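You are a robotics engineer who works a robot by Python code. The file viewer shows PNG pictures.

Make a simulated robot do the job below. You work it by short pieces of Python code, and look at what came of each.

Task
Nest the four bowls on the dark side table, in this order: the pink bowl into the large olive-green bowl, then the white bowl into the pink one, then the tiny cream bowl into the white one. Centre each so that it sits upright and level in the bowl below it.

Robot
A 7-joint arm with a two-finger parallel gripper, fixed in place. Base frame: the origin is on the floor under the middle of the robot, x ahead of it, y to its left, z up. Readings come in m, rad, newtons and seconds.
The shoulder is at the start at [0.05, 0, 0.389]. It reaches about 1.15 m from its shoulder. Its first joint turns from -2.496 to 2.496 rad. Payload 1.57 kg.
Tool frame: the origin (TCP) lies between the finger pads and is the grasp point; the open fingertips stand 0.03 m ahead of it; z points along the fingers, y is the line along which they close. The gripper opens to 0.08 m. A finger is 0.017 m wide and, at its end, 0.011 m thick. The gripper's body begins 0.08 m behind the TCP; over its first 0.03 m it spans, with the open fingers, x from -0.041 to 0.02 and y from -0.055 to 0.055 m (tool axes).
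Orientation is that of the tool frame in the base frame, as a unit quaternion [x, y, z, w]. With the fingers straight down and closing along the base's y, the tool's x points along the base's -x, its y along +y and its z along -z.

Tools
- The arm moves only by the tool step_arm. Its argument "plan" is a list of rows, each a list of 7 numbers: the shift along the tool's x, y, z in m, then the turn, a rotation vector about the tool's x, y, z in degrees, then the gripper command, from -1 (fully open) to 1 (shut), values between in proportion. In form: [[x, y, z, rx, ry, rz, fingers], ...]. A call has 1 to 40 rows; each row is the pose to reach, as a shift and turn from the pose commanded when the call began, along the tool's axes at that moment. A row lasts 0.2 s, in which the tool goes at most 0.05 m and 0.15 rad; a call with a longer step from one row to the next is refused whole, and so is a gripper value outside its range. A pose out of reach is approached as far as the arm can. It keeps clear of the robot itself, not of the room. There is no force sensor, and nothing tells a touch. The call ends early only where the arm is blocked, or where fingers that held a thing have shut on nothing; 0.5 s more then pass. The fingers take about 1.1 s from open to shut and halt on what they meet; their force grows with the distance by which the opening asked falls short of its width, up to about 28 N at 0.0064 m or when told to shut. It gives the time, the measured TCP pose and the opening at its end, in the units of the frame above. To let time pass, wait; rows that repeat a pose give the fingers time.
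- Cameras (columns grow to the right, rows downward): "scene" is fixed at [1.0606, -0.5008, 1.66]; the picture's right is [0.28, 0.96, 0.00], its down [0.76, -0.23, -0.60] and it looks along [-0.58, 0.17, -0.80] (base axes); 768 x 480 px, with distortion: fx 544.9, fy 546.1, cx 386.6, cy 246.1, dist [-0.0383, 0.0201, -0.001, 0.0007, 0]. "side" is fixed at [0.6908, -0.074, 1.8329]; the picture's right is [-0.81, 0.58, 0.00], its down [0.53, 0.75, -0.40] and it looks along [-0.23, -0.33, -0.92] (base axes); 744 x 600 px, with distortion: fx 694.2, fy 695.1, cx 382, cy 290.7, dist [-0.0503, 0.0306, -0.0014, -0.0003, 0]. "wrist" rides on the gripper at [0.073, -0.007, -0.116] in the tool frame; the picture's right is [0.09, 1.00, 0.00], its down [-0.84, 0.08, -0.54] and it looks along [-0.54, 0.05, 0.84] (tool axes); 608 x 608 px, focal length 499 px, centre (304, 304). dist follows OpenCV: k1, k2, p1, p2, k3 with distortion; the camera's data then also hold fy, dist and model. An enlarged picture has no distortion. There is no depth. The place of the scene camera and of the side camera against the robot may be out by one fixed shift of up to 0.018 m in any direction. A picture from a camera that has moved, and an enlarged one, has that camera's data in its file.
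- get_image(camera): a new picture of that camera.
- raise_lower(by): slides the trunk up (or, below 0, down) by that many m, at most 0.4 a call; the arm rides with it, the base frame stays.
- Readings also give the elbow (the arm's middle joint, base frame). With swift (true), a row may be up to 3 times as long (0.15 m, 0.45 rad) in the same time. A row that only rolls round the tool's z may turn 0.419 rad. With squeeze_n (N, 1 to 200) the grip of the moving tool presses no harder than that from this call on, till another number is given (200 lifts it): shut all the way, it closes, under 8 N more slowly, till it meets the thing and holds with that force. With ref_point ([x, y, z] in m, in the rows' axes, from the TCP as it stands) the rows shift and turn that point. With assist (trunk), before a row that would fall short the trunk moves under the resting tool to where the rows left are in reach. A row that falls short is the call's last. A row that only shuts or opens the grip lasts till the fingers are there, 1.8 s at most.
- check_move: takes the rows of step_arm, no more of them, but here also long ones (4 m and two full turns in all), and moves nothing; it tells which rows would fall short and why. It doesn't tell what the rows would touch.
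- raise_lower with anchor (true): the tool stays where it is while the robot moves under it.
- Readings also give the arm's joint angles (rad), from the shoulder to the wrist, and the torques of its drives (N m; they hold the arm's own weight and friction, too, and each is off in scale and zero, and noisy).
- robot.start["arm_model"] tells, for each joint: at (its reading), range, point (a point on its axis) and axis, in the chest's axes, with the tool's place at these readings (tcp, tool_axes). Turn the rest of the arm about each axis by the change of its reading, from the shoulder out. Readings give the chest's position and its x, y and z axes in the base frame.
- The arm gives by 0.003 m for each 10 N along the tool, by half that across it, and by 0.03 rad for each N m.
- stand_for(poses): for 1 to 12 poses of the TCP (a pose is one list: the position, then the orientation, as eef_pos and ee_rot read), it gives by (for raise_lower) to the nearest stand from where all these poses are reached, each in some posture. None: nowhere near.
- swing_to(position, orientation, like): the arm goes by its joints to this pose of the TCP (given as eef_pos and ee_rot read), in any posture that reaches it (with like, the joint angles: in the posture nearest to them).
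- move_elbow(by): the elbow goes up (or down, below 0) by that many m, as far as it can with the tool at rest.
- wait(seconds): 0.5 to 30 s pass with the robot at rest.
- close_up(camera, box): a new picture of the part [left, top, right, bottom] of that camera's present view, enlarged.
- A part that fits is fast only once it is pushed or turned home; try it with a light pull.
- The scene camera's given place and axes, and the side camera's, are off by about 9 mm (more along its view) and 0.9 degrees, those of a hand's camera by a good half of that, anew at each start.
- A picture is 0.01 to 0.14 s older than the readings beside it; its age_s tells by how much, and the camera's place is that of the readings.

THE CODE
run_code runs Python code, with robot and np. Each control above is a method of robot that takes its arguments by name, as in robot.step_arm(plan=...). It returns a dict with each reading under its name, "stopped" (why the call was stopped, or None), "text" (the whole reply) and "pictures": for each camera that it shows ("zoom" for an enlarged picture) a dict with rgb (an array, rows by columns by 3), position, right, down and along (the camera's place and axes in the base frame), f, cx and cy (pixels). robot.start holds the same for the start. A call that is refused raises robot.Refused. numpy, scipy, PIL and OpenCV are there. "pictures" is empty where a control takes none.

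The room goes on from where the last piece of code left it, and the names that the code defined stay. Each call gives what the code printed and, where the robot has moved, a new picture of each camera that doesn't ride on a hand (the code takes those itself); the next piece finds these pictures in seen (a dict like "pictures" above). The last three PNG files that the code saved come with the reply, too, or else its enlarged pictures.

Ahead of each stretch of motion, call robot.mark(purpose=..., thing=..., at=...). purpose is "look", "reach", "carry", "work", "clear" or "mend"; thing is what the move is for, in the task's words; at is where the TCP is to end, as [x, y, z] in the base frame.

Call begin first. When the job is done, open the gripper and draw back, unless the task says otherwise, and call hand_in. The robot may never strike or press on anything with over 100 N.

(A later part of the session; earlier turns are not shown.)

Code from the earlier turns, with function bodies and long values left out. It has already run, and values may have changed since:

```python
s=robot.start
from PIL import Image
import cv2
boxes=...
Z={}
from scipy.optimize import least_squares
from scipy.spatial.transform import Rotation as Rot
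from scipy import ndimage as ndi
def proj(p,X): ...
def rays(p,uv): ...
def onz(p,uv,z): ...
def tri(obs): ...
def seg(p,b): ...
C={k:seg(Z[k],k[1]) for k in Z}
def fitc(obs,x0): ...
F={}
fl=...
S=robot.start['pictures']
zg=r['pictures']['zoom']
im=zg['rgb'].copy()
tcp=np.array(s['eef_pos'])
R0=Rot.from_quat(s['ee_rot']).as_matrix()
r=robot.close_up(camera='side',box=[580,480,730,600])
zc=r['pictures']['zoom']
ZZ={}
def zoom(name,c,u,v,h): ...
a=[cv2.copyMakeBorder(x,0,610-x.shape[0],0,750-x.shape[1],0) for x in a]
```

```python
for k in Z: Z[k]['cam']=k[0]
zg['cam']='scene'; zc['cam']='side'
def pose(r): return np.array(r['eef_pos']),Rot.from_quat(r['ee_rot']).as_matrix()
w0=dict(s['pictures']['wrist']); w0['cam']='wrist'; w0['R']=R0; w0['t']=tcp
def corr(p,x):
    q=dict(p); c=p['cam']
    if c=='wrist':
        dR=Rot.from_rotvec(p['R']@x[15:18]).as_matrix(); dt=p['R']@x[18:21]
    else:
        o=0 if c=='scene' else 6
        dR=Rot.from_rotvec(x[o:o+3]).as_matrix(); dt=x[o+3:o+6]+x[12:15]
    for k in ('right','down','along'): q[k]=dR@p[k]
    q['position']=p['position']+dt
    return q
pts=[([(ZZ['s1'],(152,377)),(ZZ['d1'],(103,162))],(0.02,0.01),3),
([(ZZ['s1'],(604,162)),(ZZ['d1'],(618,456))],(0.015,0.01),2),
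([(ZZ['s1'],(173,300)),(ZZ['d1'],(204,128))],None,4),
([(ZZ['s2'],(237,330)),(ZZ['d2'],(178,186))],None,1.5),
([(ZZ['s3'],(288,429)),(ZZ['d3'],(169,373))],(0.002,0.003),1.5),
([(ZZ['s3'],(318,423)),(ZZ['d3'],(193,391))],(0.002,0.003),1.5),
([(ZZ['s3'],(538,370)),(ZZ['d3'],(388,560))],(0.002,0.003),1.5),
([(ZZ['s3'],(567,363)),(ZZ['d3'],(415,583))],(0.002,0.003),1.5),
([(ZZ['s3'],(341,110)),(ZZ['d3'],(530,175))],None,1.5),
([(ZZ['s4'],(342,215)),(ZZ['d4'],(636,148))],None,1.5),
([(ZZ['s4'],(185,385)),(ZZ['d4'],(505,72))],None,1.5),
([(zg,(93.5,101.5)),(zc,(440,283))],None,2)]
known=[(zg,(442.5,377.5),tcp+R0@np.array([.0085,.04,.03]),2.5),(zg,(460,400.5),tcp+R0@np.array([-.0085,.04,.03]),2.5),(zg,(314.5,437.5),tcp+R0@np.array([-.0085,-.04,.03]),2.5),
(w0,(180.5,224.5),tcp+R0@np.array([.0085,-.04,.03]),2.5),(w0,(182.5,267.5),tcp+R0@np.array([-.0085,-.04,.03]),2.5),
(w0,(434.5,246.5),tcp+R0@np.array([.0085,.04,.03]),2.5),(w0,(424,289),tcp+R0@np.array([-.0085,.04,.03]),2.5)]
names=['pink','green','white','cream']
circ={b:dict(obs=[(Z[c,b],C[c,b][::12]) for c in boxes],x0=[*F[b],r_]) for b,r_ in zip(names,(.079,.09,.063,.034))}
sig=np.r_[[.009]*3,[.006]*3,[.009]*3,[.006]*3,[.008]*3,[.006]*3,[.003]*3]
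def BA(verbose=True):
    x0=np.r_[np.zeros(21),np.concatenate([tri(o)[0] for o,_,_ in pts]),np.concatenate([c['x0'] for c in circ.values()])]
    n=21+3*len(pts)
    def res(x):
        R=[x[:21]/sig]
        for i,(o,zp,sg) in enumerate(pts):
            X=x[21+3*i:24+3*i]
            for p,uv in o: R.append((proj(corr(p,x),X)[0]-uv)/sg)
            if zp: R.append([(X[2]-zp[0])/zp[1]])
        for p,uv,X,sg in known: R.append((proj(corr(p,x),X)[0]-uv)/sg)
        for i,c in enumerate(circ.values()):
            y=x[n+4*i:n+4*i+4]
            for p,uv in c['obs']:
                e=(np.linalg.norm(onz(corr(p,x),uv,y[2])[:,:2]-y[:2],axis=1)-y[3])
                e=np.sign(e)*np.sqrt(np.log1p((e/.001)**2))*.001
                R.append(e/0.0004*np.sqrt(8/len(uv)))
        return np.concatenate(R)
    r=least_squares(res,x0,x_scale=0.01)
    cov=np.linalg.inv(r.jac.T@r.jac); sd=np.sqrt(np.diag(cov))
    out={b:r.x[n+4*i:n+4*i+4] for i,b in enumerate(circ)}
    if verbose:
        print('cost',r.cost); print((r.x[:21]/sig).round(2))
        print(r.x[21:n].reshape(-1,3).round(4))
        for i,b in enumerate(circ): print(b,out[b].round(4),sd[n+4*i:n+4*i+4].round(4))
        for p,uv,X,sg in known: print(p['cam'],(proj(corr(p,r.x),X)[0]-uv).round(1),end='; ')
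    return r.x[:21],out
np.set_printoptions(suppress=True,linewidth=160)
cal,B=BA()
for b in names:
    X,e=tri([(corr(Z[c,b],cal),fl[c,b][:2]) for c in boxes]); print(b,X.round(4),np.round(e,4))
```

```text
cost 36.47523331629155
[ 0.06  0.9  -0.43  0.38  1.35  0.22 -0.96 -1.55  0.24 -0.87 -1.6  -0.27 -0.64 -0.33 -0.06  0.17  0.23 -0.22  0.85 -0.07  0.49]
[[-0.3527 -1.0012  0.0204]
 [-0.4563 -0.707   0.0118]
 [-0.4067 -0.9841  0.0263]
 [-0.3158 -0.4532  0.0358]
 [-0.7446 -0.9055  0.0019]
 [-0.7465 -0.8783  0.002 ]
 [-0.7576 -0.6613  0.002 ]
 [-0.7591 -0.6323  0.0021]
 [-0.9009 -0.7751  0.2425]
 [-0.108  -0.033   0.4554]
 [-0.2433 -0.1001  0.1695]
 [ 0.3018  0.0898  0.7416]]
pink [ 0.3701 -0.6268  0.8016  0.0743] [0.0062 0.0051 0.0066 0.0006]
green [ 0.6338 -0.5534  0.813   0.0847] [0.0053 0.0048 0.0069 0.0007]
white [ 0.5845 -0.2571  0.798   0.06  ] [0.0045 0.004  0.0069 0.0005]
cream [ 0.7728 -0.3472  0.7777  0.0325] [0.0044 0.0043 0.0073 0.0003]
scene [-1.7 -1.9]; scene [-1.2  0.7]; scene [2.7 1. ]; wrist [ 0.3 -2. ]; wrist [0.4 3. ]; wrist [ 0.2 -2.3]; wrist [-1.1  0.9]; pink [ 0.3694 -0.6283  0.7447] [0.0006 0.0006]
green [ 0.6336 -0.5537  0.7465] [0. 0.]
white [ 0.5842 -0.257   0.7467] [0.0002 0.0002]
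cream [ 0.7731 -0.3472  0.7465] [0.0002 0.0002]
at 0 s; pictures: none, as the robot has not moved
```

```python
a=[zoom('p1','scene',222,264,36),zoom('p2','side',357,202,44),zoom('g1','scene',282,372,50),zoom('g2','side',246,316,54)]
def enh(im):
    g=np.log(im.astype(float)[...,1]+5)
    h=cv2.GaussianBlur(g,(0,0),2)-cv2.GaussianBlur(g,(0,0),5)
    return np.clip(128+h*14000,0,255).astype(np.uint8)
def pad(x,h=610,w=770): return cv2.copyMakeBorder(x,0,h-x.shape[0],0,w-x.shape[1],0)
def grid(a,fn): 
    a=[pad(x) for x in a]
    Image.fromarray(np.vstack([np.hstack(a[i:i+2]) for i in range(0,len(a),2)])).save(fn)
grid(a,'a.png'); grid([enh(x) for x in a],'b.png')
```

```text
at 0 s; pictures: a.png, b.png
```

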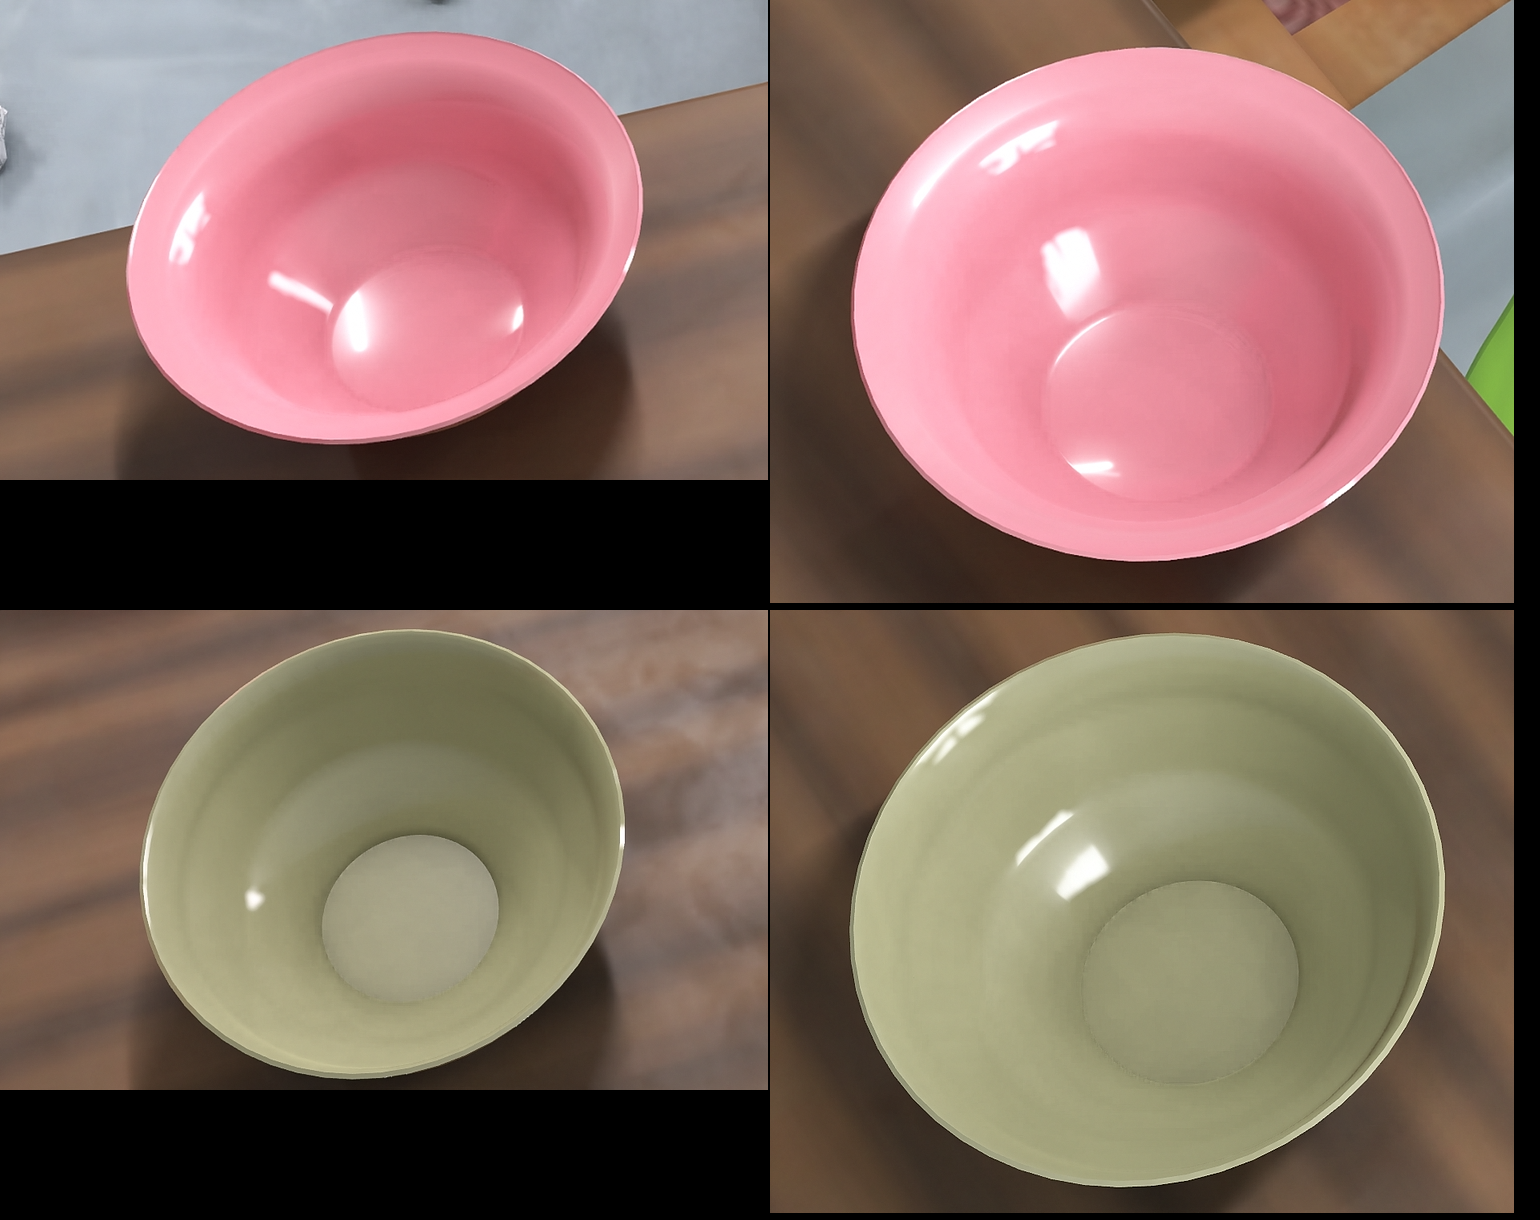

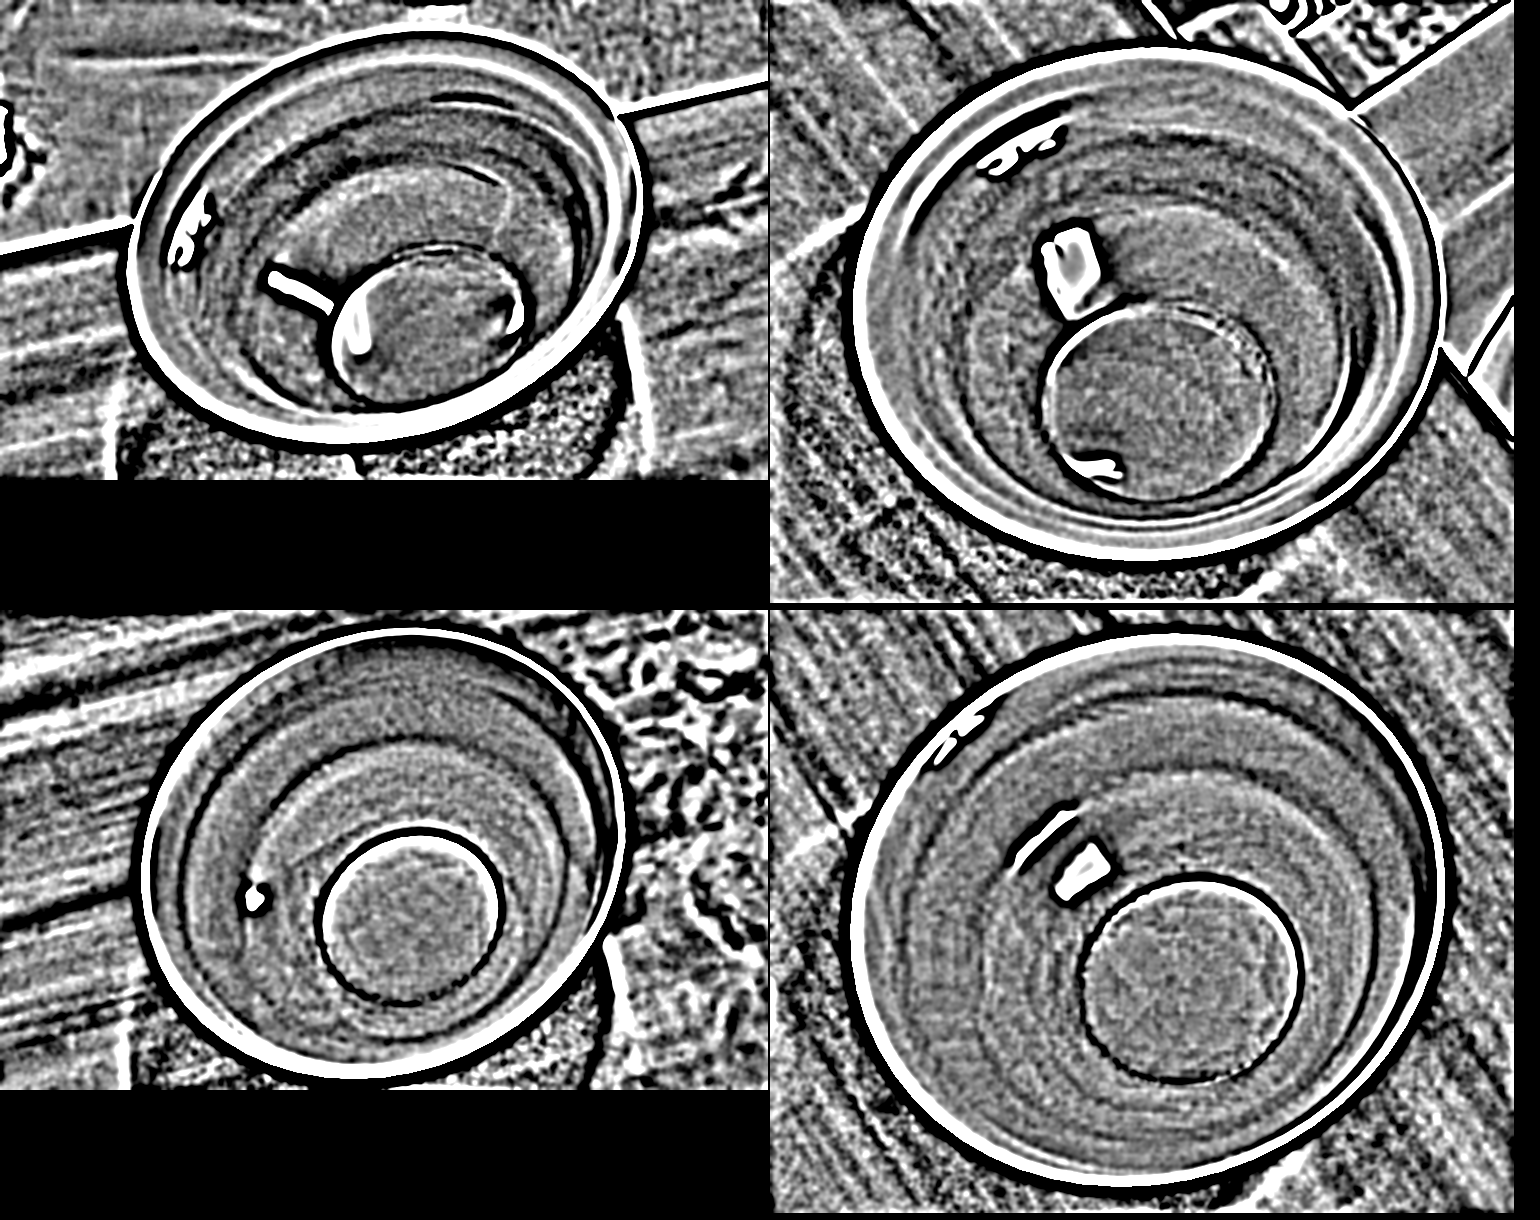

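```python
zoom('w1','scene',437,308,36);zoom('w2','side',380,452,48);zoom('c1','scene',424,422,36);zoom('c2','side',242,478,45)
ZT=0.7415
def hough(b,keys):
    rs=np.arange(0,0.09,0.00025); zs=np.arange(0.075,-0.002,-0.00025)
    th=np.linspace(0,2*np.pi,120,endpoint=False)
    out=[]
    for k in keys:
        p=corr(ZZ[k],cal); e=enh(p['rgb']).astype(np.float32)-128
        e=np.clip(e,-70,70)
        cc=B[b]
        P=onz(corr(Z[p['cam'],b],cal),C[p['cam'],b],cc[2])[:,:2]
        c2=least_squares(lambda x:np.linalg.norm(P-x[:2],axis=1)-x[2],[*cc[:2],cc[3]],loss='cauchy',f_scale=0.0005).x
        H=np.zeros((len(zs),len(rs)))
        for i,z in enumerate(zs):
            X=np.stack([c2[0]+np.outer(rs,np.cos(th)),c2[1]+np.outer(rs,np.sin(th)),np.full((len(rs),len(th)),ZT+z)],-1).reshape(-1,3)
            uv=proj(p,X)
            H[i]=ndi.map_coordinates(e,[uv[:,1],uv[:,0]],order=1).reshape(len(rs),-1).mean(1)
        out.append(H)
    im=np.zeros((len(zs),len(rs),3))
    im[...,0]=(np.abs(out[0])/55)**2; im[...,1]=(np.abs(out[1])/55)**2
    im=cv2.resize((np.clip(im,0,1)*255).astype(np.uint8),None,fx=2,fy=2)
    for r_ in range(0,90,10): im[:,r_*8,2]=255; cv2.putText(im,str(r_),(r_*8+2,595),0,.4,(255,255,255))
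    for z in range(0,75,10): im[(75-z)*8,:,2]=255; cv2.putText(im,str(z),(2,(75-z)*8-2),0,.4,(255,255,255))
    return im[:610]
grid([hough('pink',['p1','p2']),hough('green',['g1','g2']),hough('white',['w1','w2']),hough('cream',['c1','c2'])],'a.png')
grid([ZZ['w1']['rgb'],ZZ['c1']['rgb']]+[np.dstack([enh(ZZ[k]['rgb'])]*3) for k in ('w1','c1')],'b.png')
```

```text
at 0 s; pictures: a.png, b.png
```

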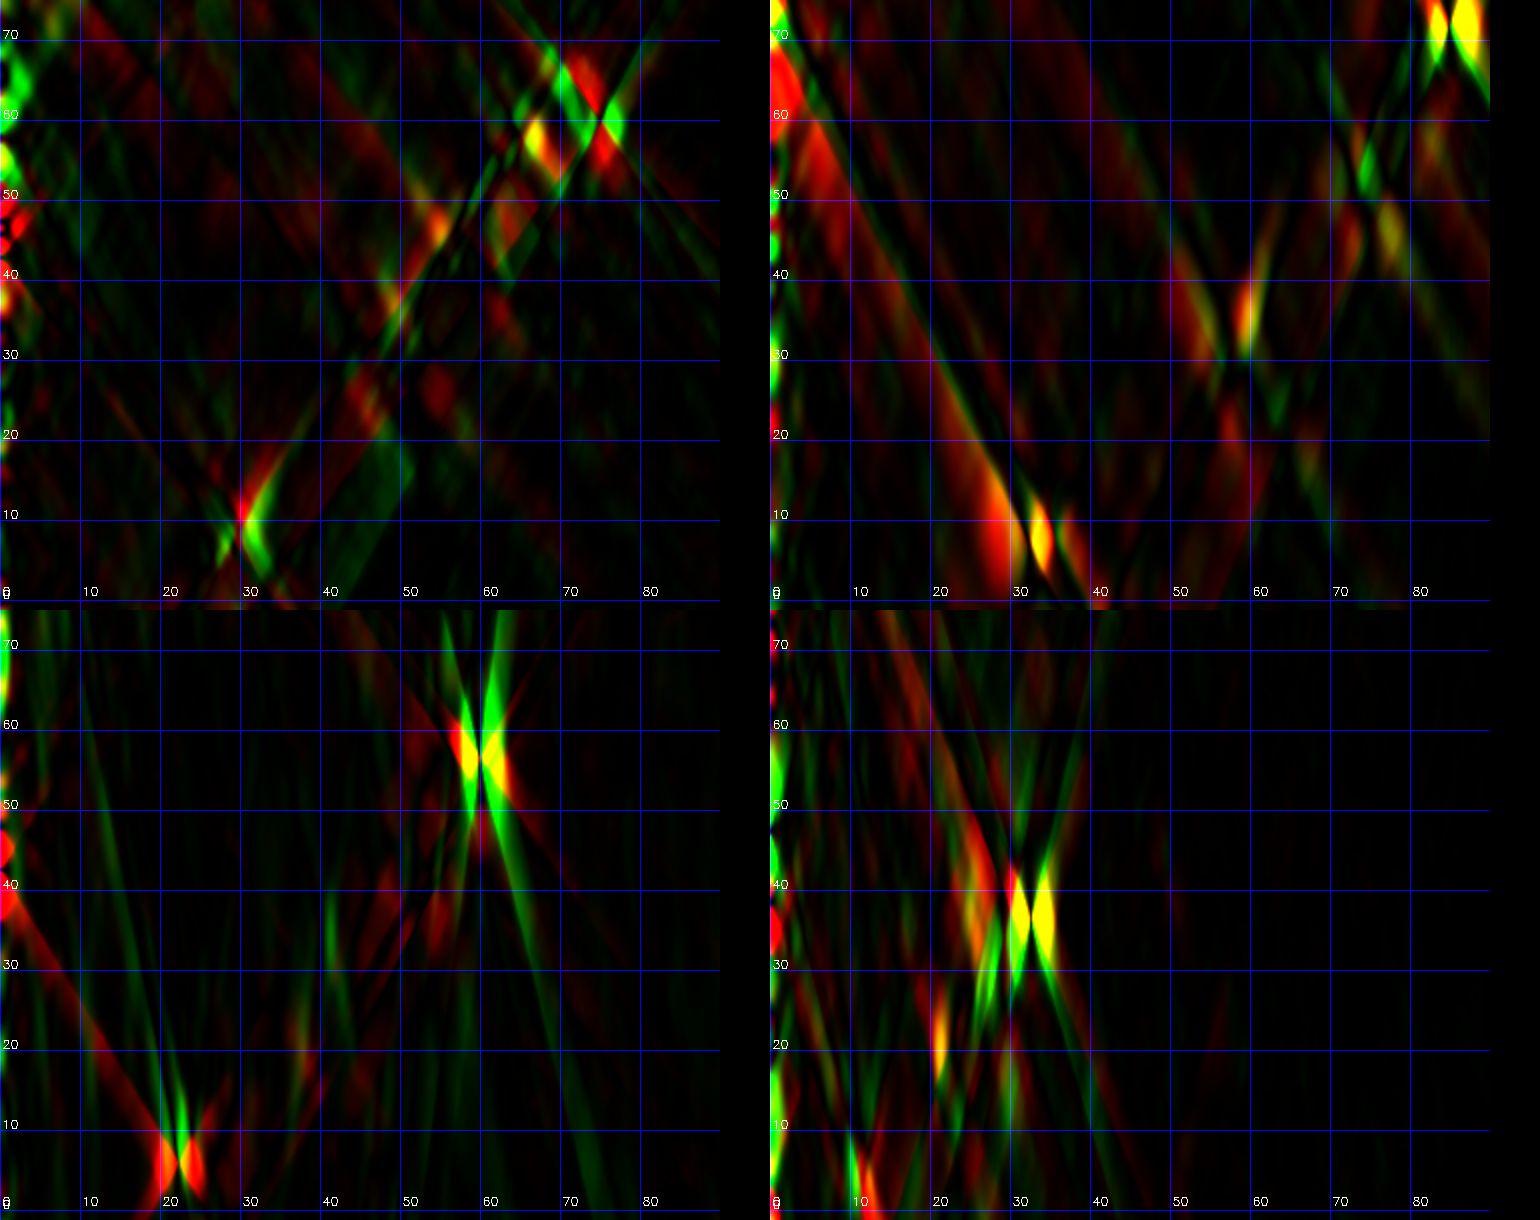

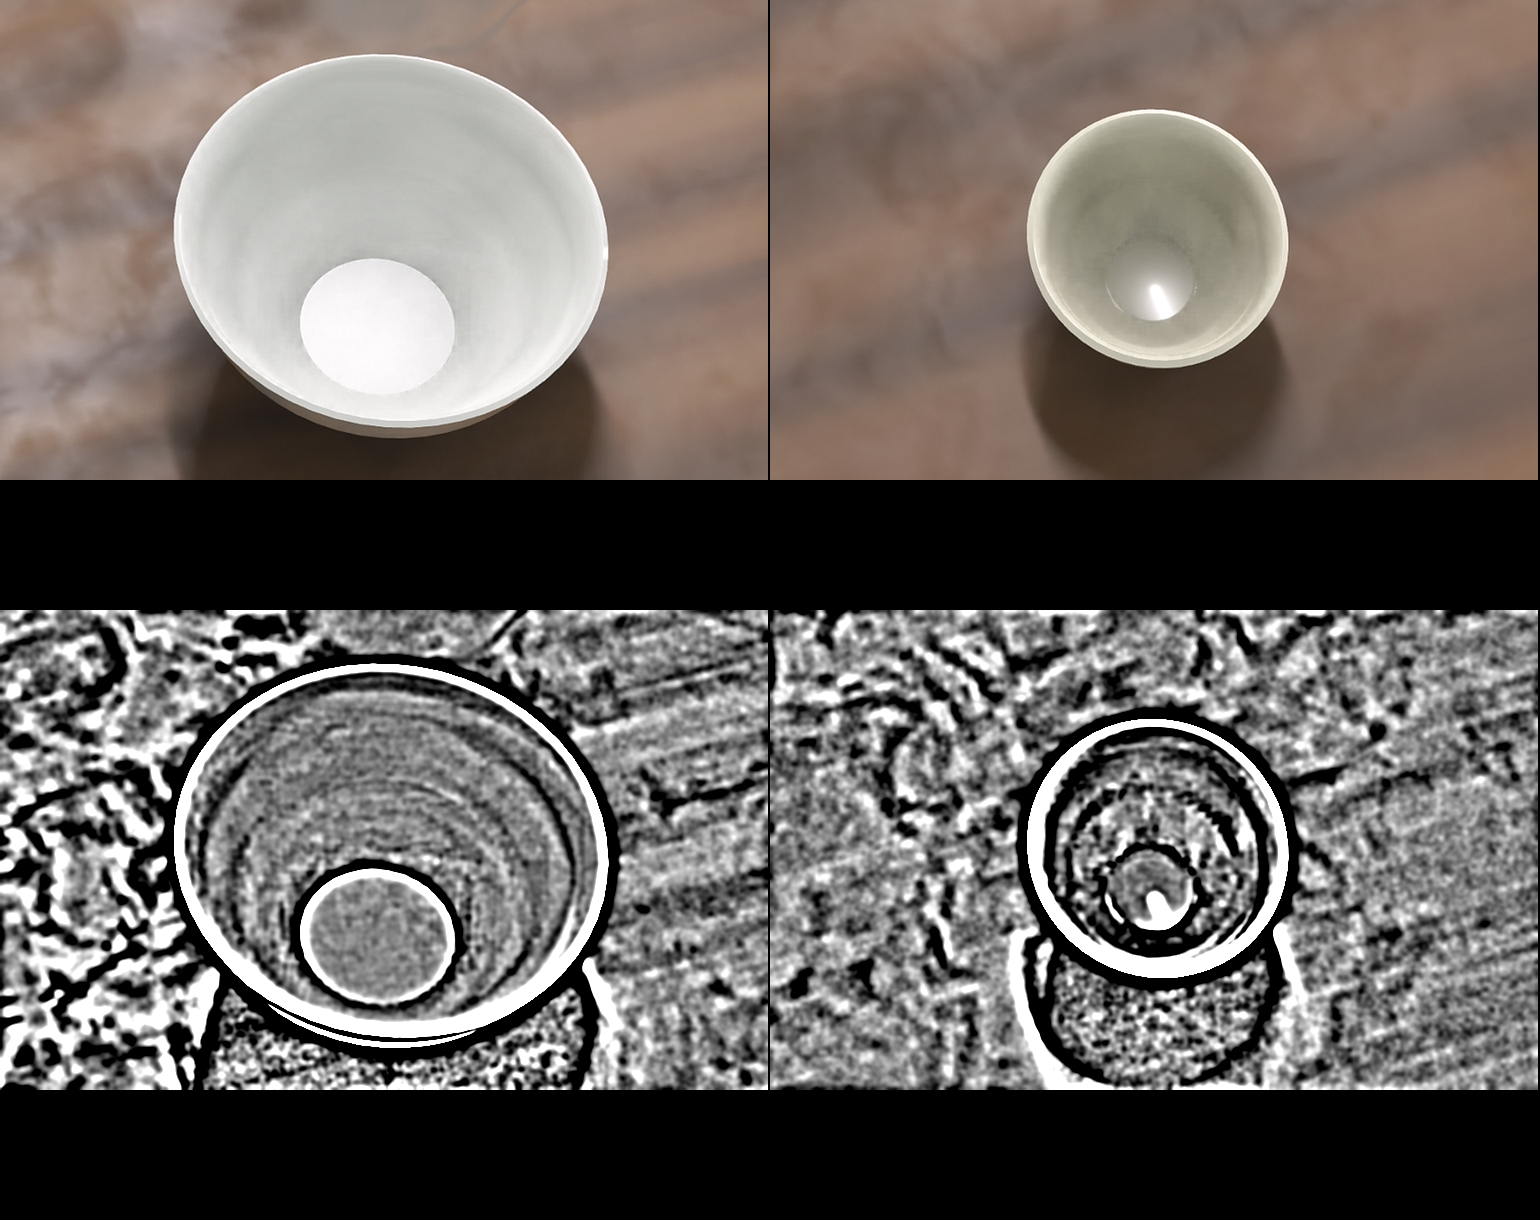

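```python
AM=s['arm_model']; q_at=np.array(AM['at']); AP=np.array(AM['point']); AX=np.array(AM['axis']); RG=np.array(AM['range'])
def fk(q,cz):
    R=np.eye(3);t=np.zeros(3);P=[]
    for i in range(7):
        P.append(R@AP[i]+t)
        Ri=Rot.from_rotvec(AX[i]*(q[i]-q_at[i])).as_matrix()
        t=t+R@(AP[i]-Ri@AP[i]); R=R@Ri
    o=np.array([0,0,cz])
    return R@np.array(AM['tcp'])+t+o,R@np.array(AM['tool_axes']).T,np.array(P)+o
def ik(p,Rt,cz,q0):
    def res(q):
        a,b,_=fk(q,cz); return np.r_[(a-p)*10,Rot.from_matrix(b@Rt.T).as_rotvec()*3,0.01*(q-q0),0.02*q[2]]
    r=least_squares(res,np.clip(q0,RG[:,0]+1e-3,RG[:,1]-1e-3),bounds=(RG[:,0],RG[:,1])); return r.x,np.linalg.norm(r.fun[:6])
def Rg(az,tilt):
    # fingers lean towards azimuth az by tilt; tool y points back (outward of the bowl)
    a,t=np.radians(az),np.radians(tilt); u=np.array([np.cos(a),np.sin(a),0]); k=np.array([0,0,1.])
    z=u*np.sin(t)-k*np.cos(t); y=-u*np.cos(t)-k*np.sin(t)
    return np.c_[np.cross(y,z),y,z]
def U(az): return np.array([np.cos(np.radians(az)),np.sin(np.radians(az)),0])
tests={'pinkpre':(B['pink'][:3]-U(-63)*.12+[0,0,.06],Rg(-63,47)),'pink':(B['pink'][:3]-U(-63)*.075,Rg(-63,47)),'green':(B['green'][:3]-U(-43)*.07+[0,0,.015],Rg(-43,42)),
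'white':(B['white'][:3]-U(-26)*.063+[0,0,.018],Rg(-26,14)),'whiteup':(B['white'][:3]-U(-26)*.063+[0,0,.12],Rg(-26,14)),
'cream':(B['cream'][:3]+[0,0,.022],Rg(-26,0)),'creamup':(B['cream'][:3]+[0,0,.14],Rg(-26,0)),'creamg':(B['green'][:3]+[0,0,.11],Rg(-43,0))}
for cz in (0.4763,0.5763):
    q=q_at.copy()
    for k,(p,Rt) in tests.items():
        q,e=ik(p,Rt,cz,q); P=fk(q,cz)[2]
        L=np.vstack([np.linspace(P[i],P[j],20) for i,j in((0,1),(1,3),(3,5))])
        d=np.hypot(np.maximum(0.30-L[:,0],0),np.maximum(L[:,2]-.742,0)).min()
        print(cz,k,q.round(2),round(e,4),'elbow',P[3].round(2),'clear',d.round(3))
print(robot.stand_for(poses=[list(p)+list(Rot.from_matrix(Rt).as_quat()) for p,Rt in tests.values()])['text'])
Sc=dict(S['scene'],cam='scene')
print(onz(corr(Sc,cal),[(0,303),(260,245),(533,183),(720,480)],.7416))
```

```text
0.4763 pinkpre [ 0.52  0.03  0.24  0.2  -0.72  0.45 -1.41] 0.0001 elbow [ 0.11 -0.18  0.99] clear 0.214
0.4763 pink [ 0.68  0.09  0.21  0.21 -0.54  0.39 -1.45] 0.0 elbow [ 0.14 -0.22  0.97] clear 0.201
0.4763 green [ 0.74  0.26  0.01 -0.07 -0.01  0.63 -1.58] 0.1484 elbow [ 0.32 -0.26  0.85] clear 0.062
0.4763 white [ 0.49  0.12 -0.02  0.13  0.05  0.68 -1.56] 0.0003 elbow [ 0.27 -0.11  0.97] clear 0.138
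0.4763 whiteup [ 0.42  0.08  0.01  0.11 -0.03  0.68 -1.56] 0.6072 elbow [ 0.24 -0.09  0.99] clear 0.159
0.4763 cream [ 0.43  0.27  0.01 -0.03 -0.01  0.68 -1.57] 1.8119 elbow [ 0.39 -0.16  0.84] clear 0.028
0.4763 creamup [ 0.43  0.23  0.01 -0.02 -0.02  0.68 -1.57] 2.3355 elbow [ 0.36 -0.15  0.88] clear 0.06
0.4763 creamg [ 0.74  0.23  0.01 -0.02 -0.02  0.68 -1.58] 2.3738 elbow [ 0.3  -0.24  0.88] clear 0.091
0.5763 pinkpre [ 0.57  0.04  0.27  0.31 -0.86  0.33 -1.15] 0.0001 elbow [ 0.1  -0.2   1.08] clear 0.226
0.5763 pink [ 0.69  0.11  0.23  0.29 -0.67  0.27 -1.25] 0.0 elbow [ 0.15 -0.24  1.05] clear 0.209
0.5763 green [ 0.57  0.23  0.11  0.08 -0.15  0.46 -1.62] 0.0 elbow [ 0.31 -0.24  0.98] clear 0.151
0.5763 white [ 0.42  0.12  0.01  0.23 -0.03  0.54 -1.55] 0.0 elbow [ 0.27 -0.11  1.07] clear 0.187
0.5763 whiteup [ 0.42  0.12  0.01  0.13 -0.02  0.68 -1.56] 0.0105 elbow [ 0.27 -0.11  1.07] clear 0.187
0.5763 cream [ 0.43  0.31  0.01 -0.04 -0.01  0.68 -1.57] 1.4468 elbow [ 0.42 -0.18  0.89] clear 0.08
0.5763 creamup [ 0.43  0.26  0.01 -0.02 -0.01  0.68 -1.57] 1.8858 elbow [ 0.39 -0.16  0.95] clear 0.113
0.5763 creamg [ 0.74  0.26  0.01 -0.03 -0.01  0.68 -1.58] 1.9218 elbow [ 0.32 -0.26  0.95] clear 0.137
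by: None
[[ 0.29473933 -1.07640776  0.7416    ]
 [ 0.29948781 -0.55191424  0.7416    ]
 [ 0.30151085  0.0877051   0.7416    ]
 [ 0.99273979  0.0851723   0.7416    ]]
at 0 s; pictures: scene, side
```

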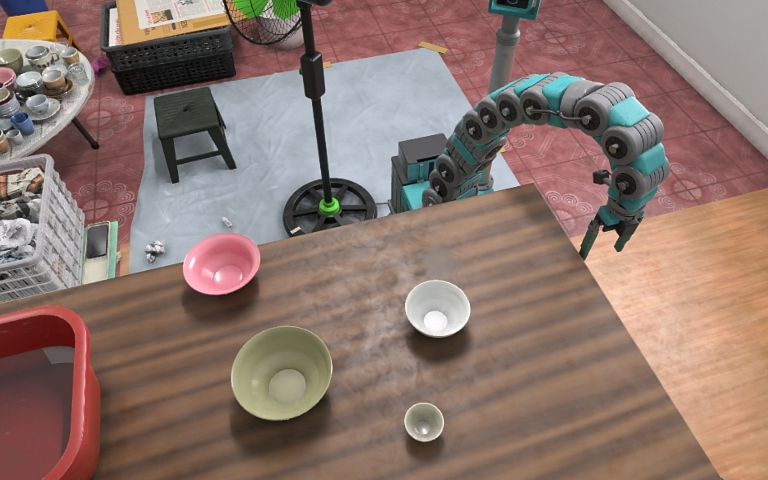

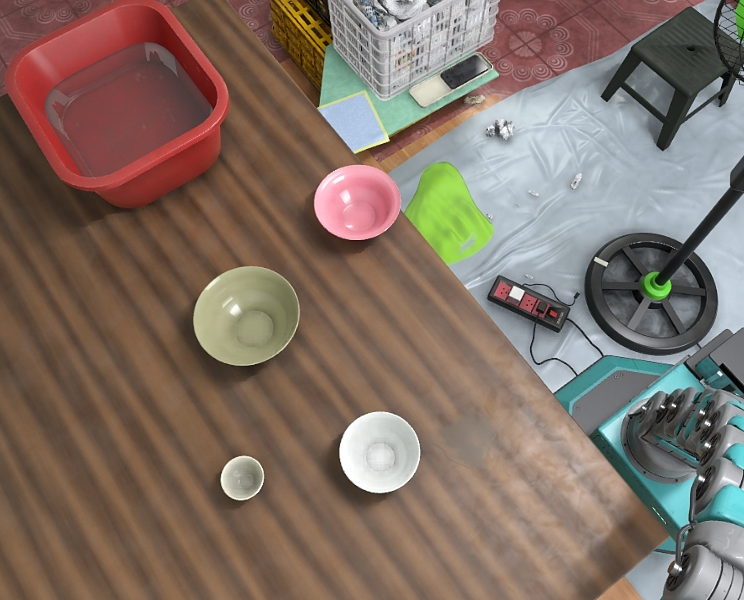

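```python
cz=0.577
def mintilt(p,az):
    for t in range(0,80,1):
        q,e=ik(p,Rg(az,t),cz,np.array([np.radians(-az),.2,0,.05,0,.6,-1.57]))
        if e<0.004: return t,q.round(2)
G=B['green'][:3]
for k,p,az in [('white in green',np.r_[G[:2],0.83]-U(-43)*.067,-43),('white above green',np.r_[G[:2],0.895]-U(-43)*.067,-43),('white above green rim',np.r_[G[:2],0.90]-U(-43)*.11,-43),
 ('cream across',B['cream'][:3]+[0,0,.012]-U(-26)*.012,-26),('cream across up',B['cream'][:3]+[0,0,.10]-U(-26)*.012,-26),
 ('cream rim',B['cream'][:3]+[0,0,.016]-U(-26)*.042,-26),('cream in',np.r_[G[:2],0.815]-U(-43)*.042,-43),('cream above',np.r_[G[:2],0.885]-U(-43)*.06,-43)]:
    t,q=mintilt(p,az); print(k,p.round(3),t,q,[ (tt,robot.stand_for(poses=[list(p)+list(Rot.from_matrix(Rg(az,tt)).as_quat())])['by']) for tt in (t-6,t-2,t,t+2)])
```

```text
white in green [ 0.585 -0.508  0.83 ] 35 [ 0.75  0.28  0.   -0.03 -0.    0.6  -1.58] [(29, 0.1), (33, 0.1), (35, 0.1), (37, 0.1)]
white above green [ 0.585 -0.508  0.895] 43 [ 0.75  0.26  0.   -0.05 -0.    0.59 -1.58] [(37, 0.1), (41, 0.1), (43, 0.1), (45, 0.1)]
white above green rim [ 0.553 -0.478  0.9  ] 34 [ 0.75  0.25  0.   -0.04 -0.    0.66 -1.58] [(28, 0.1), (32, 0.1), (34, 0.1), (36, 0.1)]
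cream across [ 0.762 -0.342  0.79 ] 44 [ 0.44  0.32 -0.   -0.03 -0.01  0.52 -1.56] [(38, 0.1), (42, 0.1), (44, 0.1), (46, 0.1)]
cream across up [ 0.762 -0.342  0.878] 54 [ 0.44  0.29 -0.   -0.04 -0.01  0.5  -1.56] [(48, 0.1), (52, 0.1), (54, 0.1), (56, 0.1)]
cream rim [ 0.735 -0.329  0.794] 36 [ 0.44  0.32 -0.   -0.06 -0.01  0.6  -1.56] [(30, 0.1), (34, 0.1), (36, 0.1), (38, 0.1)]
cream in [ 0.603 -0.525  0.815] 39 [ 0.75  0.31  0.   -0.05 -0.    0.58 -1.58] [(33, 0.1), (37, 0.1), (39, 0.1), (41, 0.1)]
cream above [ 0.59  -0.513  0.885] 43 [ 0.74  0.28  0.01 -0.07 -0.01  0.61 -1.58] [(37, 0.1), (41, 0.1), (43, 0.1), (45, 0.1)]
at 0 s; pictures: scene, side
```

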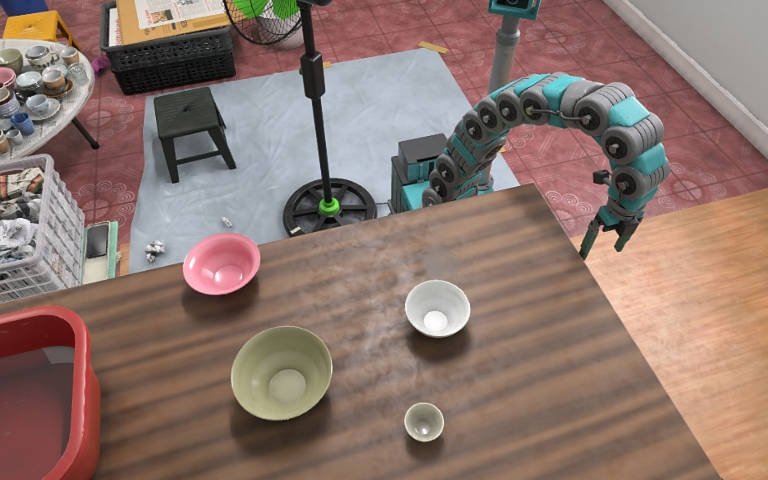

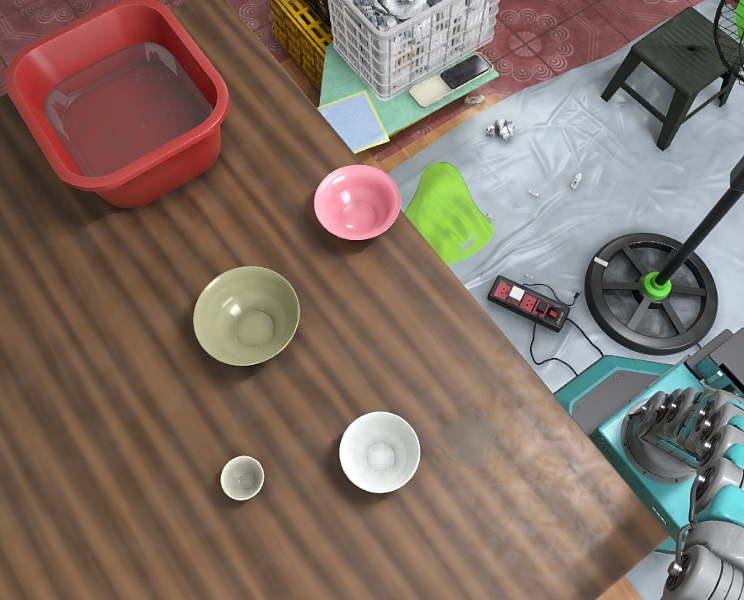

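```python
def ok(p,Rt): return robot.stand_for(poses=[list(map(float,p))+list(map(float,Rot.from_matrix(Rt).as_quat()))])['by']
for k,p,az in [('white in green',np.r_[G[:2],0.83]-U(-43)*.067,-43),('white above green',np.r_[G[:2],0.895]-U(-43)*.067,-43),('white above green rim',np.r_[G[:2],0.90]-U(-43)*.11,-43),
 ('cream across',B['cream'][:3]+[0,0,.012]-U(-26)*.012,-26),('cream across up',B['cream'][:3]+[0,0,.10]-U(-26)*.012,-26),
 ('cream rim',B['cream'][:3]+[0,0,.016]-U(-26)*.042,-26),('cream in',np.r_[G[:2],0.815]-U(-43)*.042,-43),('cream above',np.r_[G[:2],0.885]-U(-43)*.06,-43),
 ('cream across in',np.r_[G[:2],0.815],-43),('cream across above',np.r_[G[:2],0.885],-43),('white up',B['white'][:3]-U(-26)*.067+[0,0,.11],-26)]:
    print(k,p.round(3),[ (tt,ok(p,Rg(az,tt))) for tt in (0,5,10,14,18,22,26,30,35)])
```

```text
white in green [ 0.585 -0.508  0.83 ] [(0, None), (5, None), (10, None), (14, None), (18, None), (22, None), (26, 0.1), (30, 0.1), (35, 0.1)]
white above green [ 0.585 -0.508  0.895] [(0, None), (5, None), (10, None), (14, None), (18, None), (22, None), (26, None), (30, None), (35, 0.1)]
white above green rim [ 0.553 -0.478  0.9  ] [(0, None), (5, None), (10, None), (14, None), (18, None), (22, None), (26, None), (30, 0.1), (35, 0.1)]
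cream across [ 0.762 -0.342  0.79 ] [(0, None), (5, None), (10, None), (14, None), (18, None), (22, None), (26, None), (30, 0.1), (35, 0.1)]
cream across up [ 0.762 -0.342  0.878] [(0, None), (5, None), (10, None), (14, None), (18, None), (22, None), (26, None), (30, None), (35, None)]
cream rim [ 0.735 -0.329  0.794] [(0, None), (5, None), (10, None), (14, None), (18, None), (22, None), (26, 0.1), (30, 0.1), (35, 0.1)]
cream in [ 0.603 -0.525  0.815] [(0, None), (5, None), (10, None), (14, None), (18, None), (22, None), (26, None), (30, 0.1), (35, 0.1)]
cream above [ 0.59  -0.513  0.885] [(0, None), (5, None), (10, None), (14, None), (18, None), (22, None), (26, None), (30, None), (35, 0.1)]
cream across in [ 0.634 -0.553  0.815] [(0, None), (5, None), (10, None), (14, None), (18, None), (22, None), (26, None), (30, None), (35, 0.1)]
cream across above [ 0.634 -0.553  0.885] [(0, None), (5, None), (10, None), (14, None), (18, None), (22, None), (26, None), (30, None), (35, None)]
white up [ 0.524 -0.228  0.908] [(0, None), (5, None), (10, None), (14, 0.1), (18, 0.1), (22, 0.1), (26, 0.1), (30, 0.1), (35, 0.1)]
at 0 s; pictures: scene, side
```

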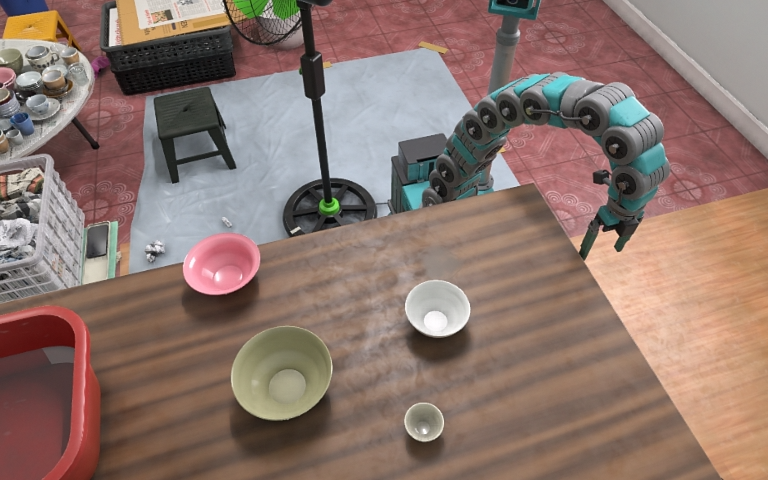

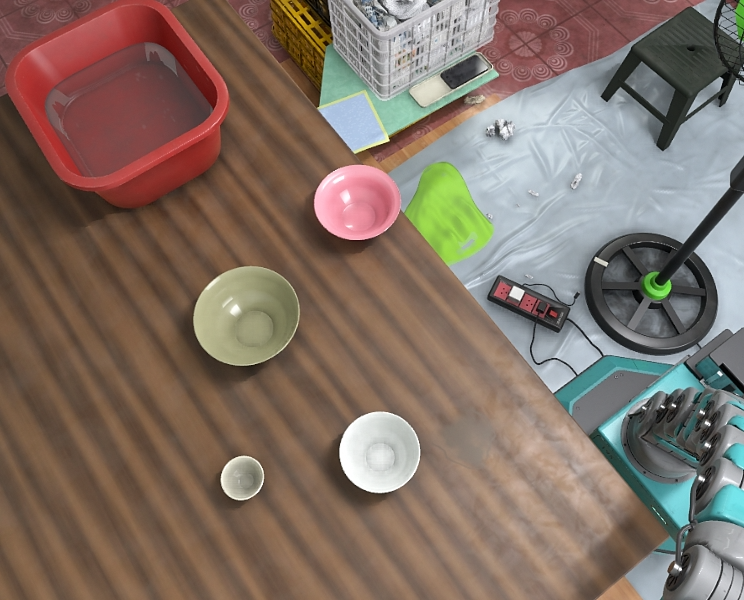

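```python
from scipy.interpolate import PchipInterpolator, CubicSpline
from scipy.spatial.transform import RotationSpline
robot.mark(purpose='reach',thing='pink bowl',at=[0.51,0.155,0.838])
r=robot.raise_lower(by=0.1); print(r['text'])
last=r
```

```text
time_s: 1.8
eef_pos: [0.5111, 0.1541, 0.8369]
ee_rot: [-0.001, 1.0, -0.001, 0.0]
width: 0.08
joint angles: [-0.4, 0.117, 0.04, 0.202, -0.08, 0.66, 0.34]
joint torques: [-0.35, -10.34, -0.96, -2.62, 0.06, -0.1, -0.02]
elbow: [0.2842, 0.0725, 1.0737]
trunk travel left (down, up): [-0.209, 0.001]
chest position: [0.001, 0.001, 0.5771]
chest axes: [[1.0, 0.0, -0.0011], [0.0, 1.0, -0.0014], [0.0011, 0.0014, 1.0]]
at 2 s; pictures: scene, side
```

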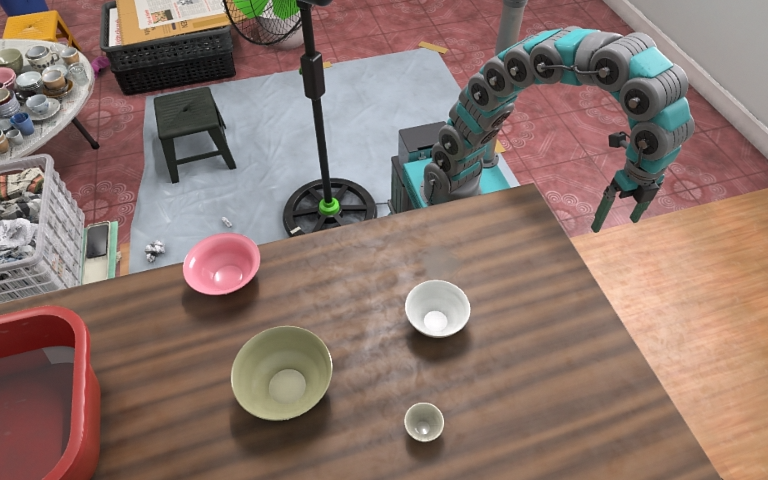

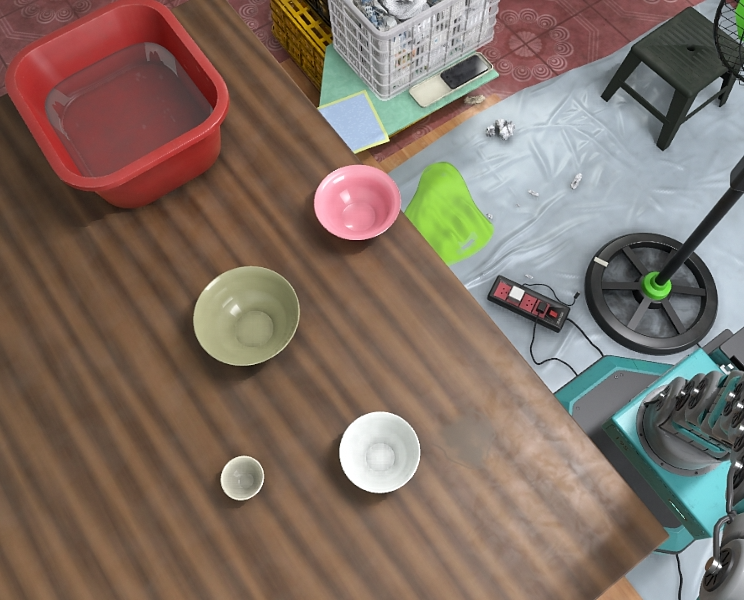

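```python
cmd=dict(p=np.array([0.5103,0.1544,0.8373]),R=Rot.from_quat([0,1,0,0]).as_matrix(),w=0.08)
def gw(w): return float(np.clip(1-2*w/0.08,-1,1))
def path(wps,v=0.04,wv=0.11,nmin=3):
    P=np.array([cmd['p']]+[w[0] for w in wps]); Rs=Rot.from_matrix([cmd['R']]+[w[1] for w in wps]); W=np.array([cmd['w']]+[w[2] for w in wps])
    d=np.maximum(np.linalg.norm(np.diff(P,axis=0),axis=1)/v,(Rs[:-1].inv()*Rs[1:]).magnitude()/wv)
    d=np.maximum(d,1e-3)*np.array([w[3] if len(w)>3 else 1 for w in wps])
    t=np.r_[0,np.cumsum(d)]
    n=max(nmin,int(np.ceil(t[-1]+2)))
    sp=np.minimum(1,np.minimum(np.arange(1,n+1),np.arange(n,0,-1))/3); u=np.cumsum(sp)/sp.sum()*t[-1]
    rv=(Rs[0].inv()*Rs).as_rotvec()
    return list(zip(PchipInterpolator(t,P)(u),(Rs[0]*Rot.from_rotvec(PchipInterpolator(t,rv)(u))).as_matrix(),PchipInterpolator(t,W)(u)))
def rows(tr):
    return [[*map(float,cmd['R'].T@(p-cmd['p'])),*map(float,Rot.from_matrix(cmd['R'].T@R).as_rotvec(degrees=True)),gw(w)] for p,R,w in tr]
def chk(tr): print(len(tr),robot.check_move(plan=rows(tr))['text'])
def go(tr,**k):
    global last
    last=robot.step_arm(plan=rows(tr),**k)
    cmd.update(p=tr[-1][0].copy(),R=tr[-1][1].copy(),w=float(tr[-1][2]))
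    p,R=pose(last)
    print(last['text']); print('stopped',last['stopped'],'err mm',((p-cmd['p'])*1e3).round(1),'deg',Rot.from_matrix(cmd['R'].T@R).as_rotvec(degrees=True).round(2))
def lean(az,t,yaw):
    return (Rot.from_rotvec(-U(az+90)*np.radians(t))*Rot.from_euler('z',yaw,degrees=True)*Rot.from_quat([0,1,0,0])).as_matrix()
SH=np.array([.05,0,0])
Rp=Rg(-63,47); print(Rot.from_matrix(Rp.T@lean(-63,47,27)).magnitude())
edge=B['pink'][:3]-U(-63)*B['pink'][3]
pre=edge-Rp[:,2]*0.065; print(pre)
tr=path([(SH+U(-8)*.50+[0,0,.875],lean(-8,18,9),.07),(SH+U(-36)*.53+[0,0,.885],lean(-36,35,18),.055),(pre,Rp,.04)])
chk(tr)
zg2=robot.close_up(camera='scene',box=[560,165,690,245])['pictures']['zoom']; zg2['cam']='scene'; pose2=pose(last)
Image.fromarray(zg2['rgb']).resize((1536,960),Image.LANCZOS).save('g.png')
for pt in [(.0085,.04,.03),(-.0085,.04,.03),(-.0085,-.04,.03)]: print(2*proj(corr(zg2,cal),pose2[0]+pose2[1]@np.array(pt)))
# finger outline
q=corr(w0,cal)
for uv in [(361,449),(335,444),(300,447),(280,462),(226,552),(188,558),(160,610),(0,825),(869,493),(920,497),(937,512),(1002,613),(1040,625)]:
    d=R0.T@rays(q,np.array(uv)/2)[0]; o=R0.T@(q['position']-tcp); print(uv,((o+d*(.0085-o[0])/d[0])*1e3).round(1))
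```

```text
2.1152461217539283e-16
[ 0.31482523 -0.51827396  0.84594462]
21 every row is in reach
[[813.59717863 626.81148188]]
[[866.92657896 697.27987522]]
[[462.46106263 799.71232224]]
(361, 449) [  8.5 -39.8  28.5]
(335, 444) [  8.5 -44.   29.5]
(300, 447) [  8.5 -48.8  27.4]
(280, 462) [  8.5 -50.2  21.6]
(226, 552) [  8.5 -49.5  -5.2]
(188, 558) [  8.5 -53.4  -7.3]
(160, 610) [  8.5 -52.4 -18.9]
(0, 825) [  8.5 -53.2 -52.6]
(869, 493) [ 8.5 39.5 28.2]
(920, 497) [ 8.5 47.7 28.3]
(937, 512) [ 8.5 49.1 23.4]
(1002, 613) [ 8.5 49.7 -5. ]
(1040, 625) [ 8.5 53.9 -7.2]
at 2 s; pictures: scene, side, g.png
```

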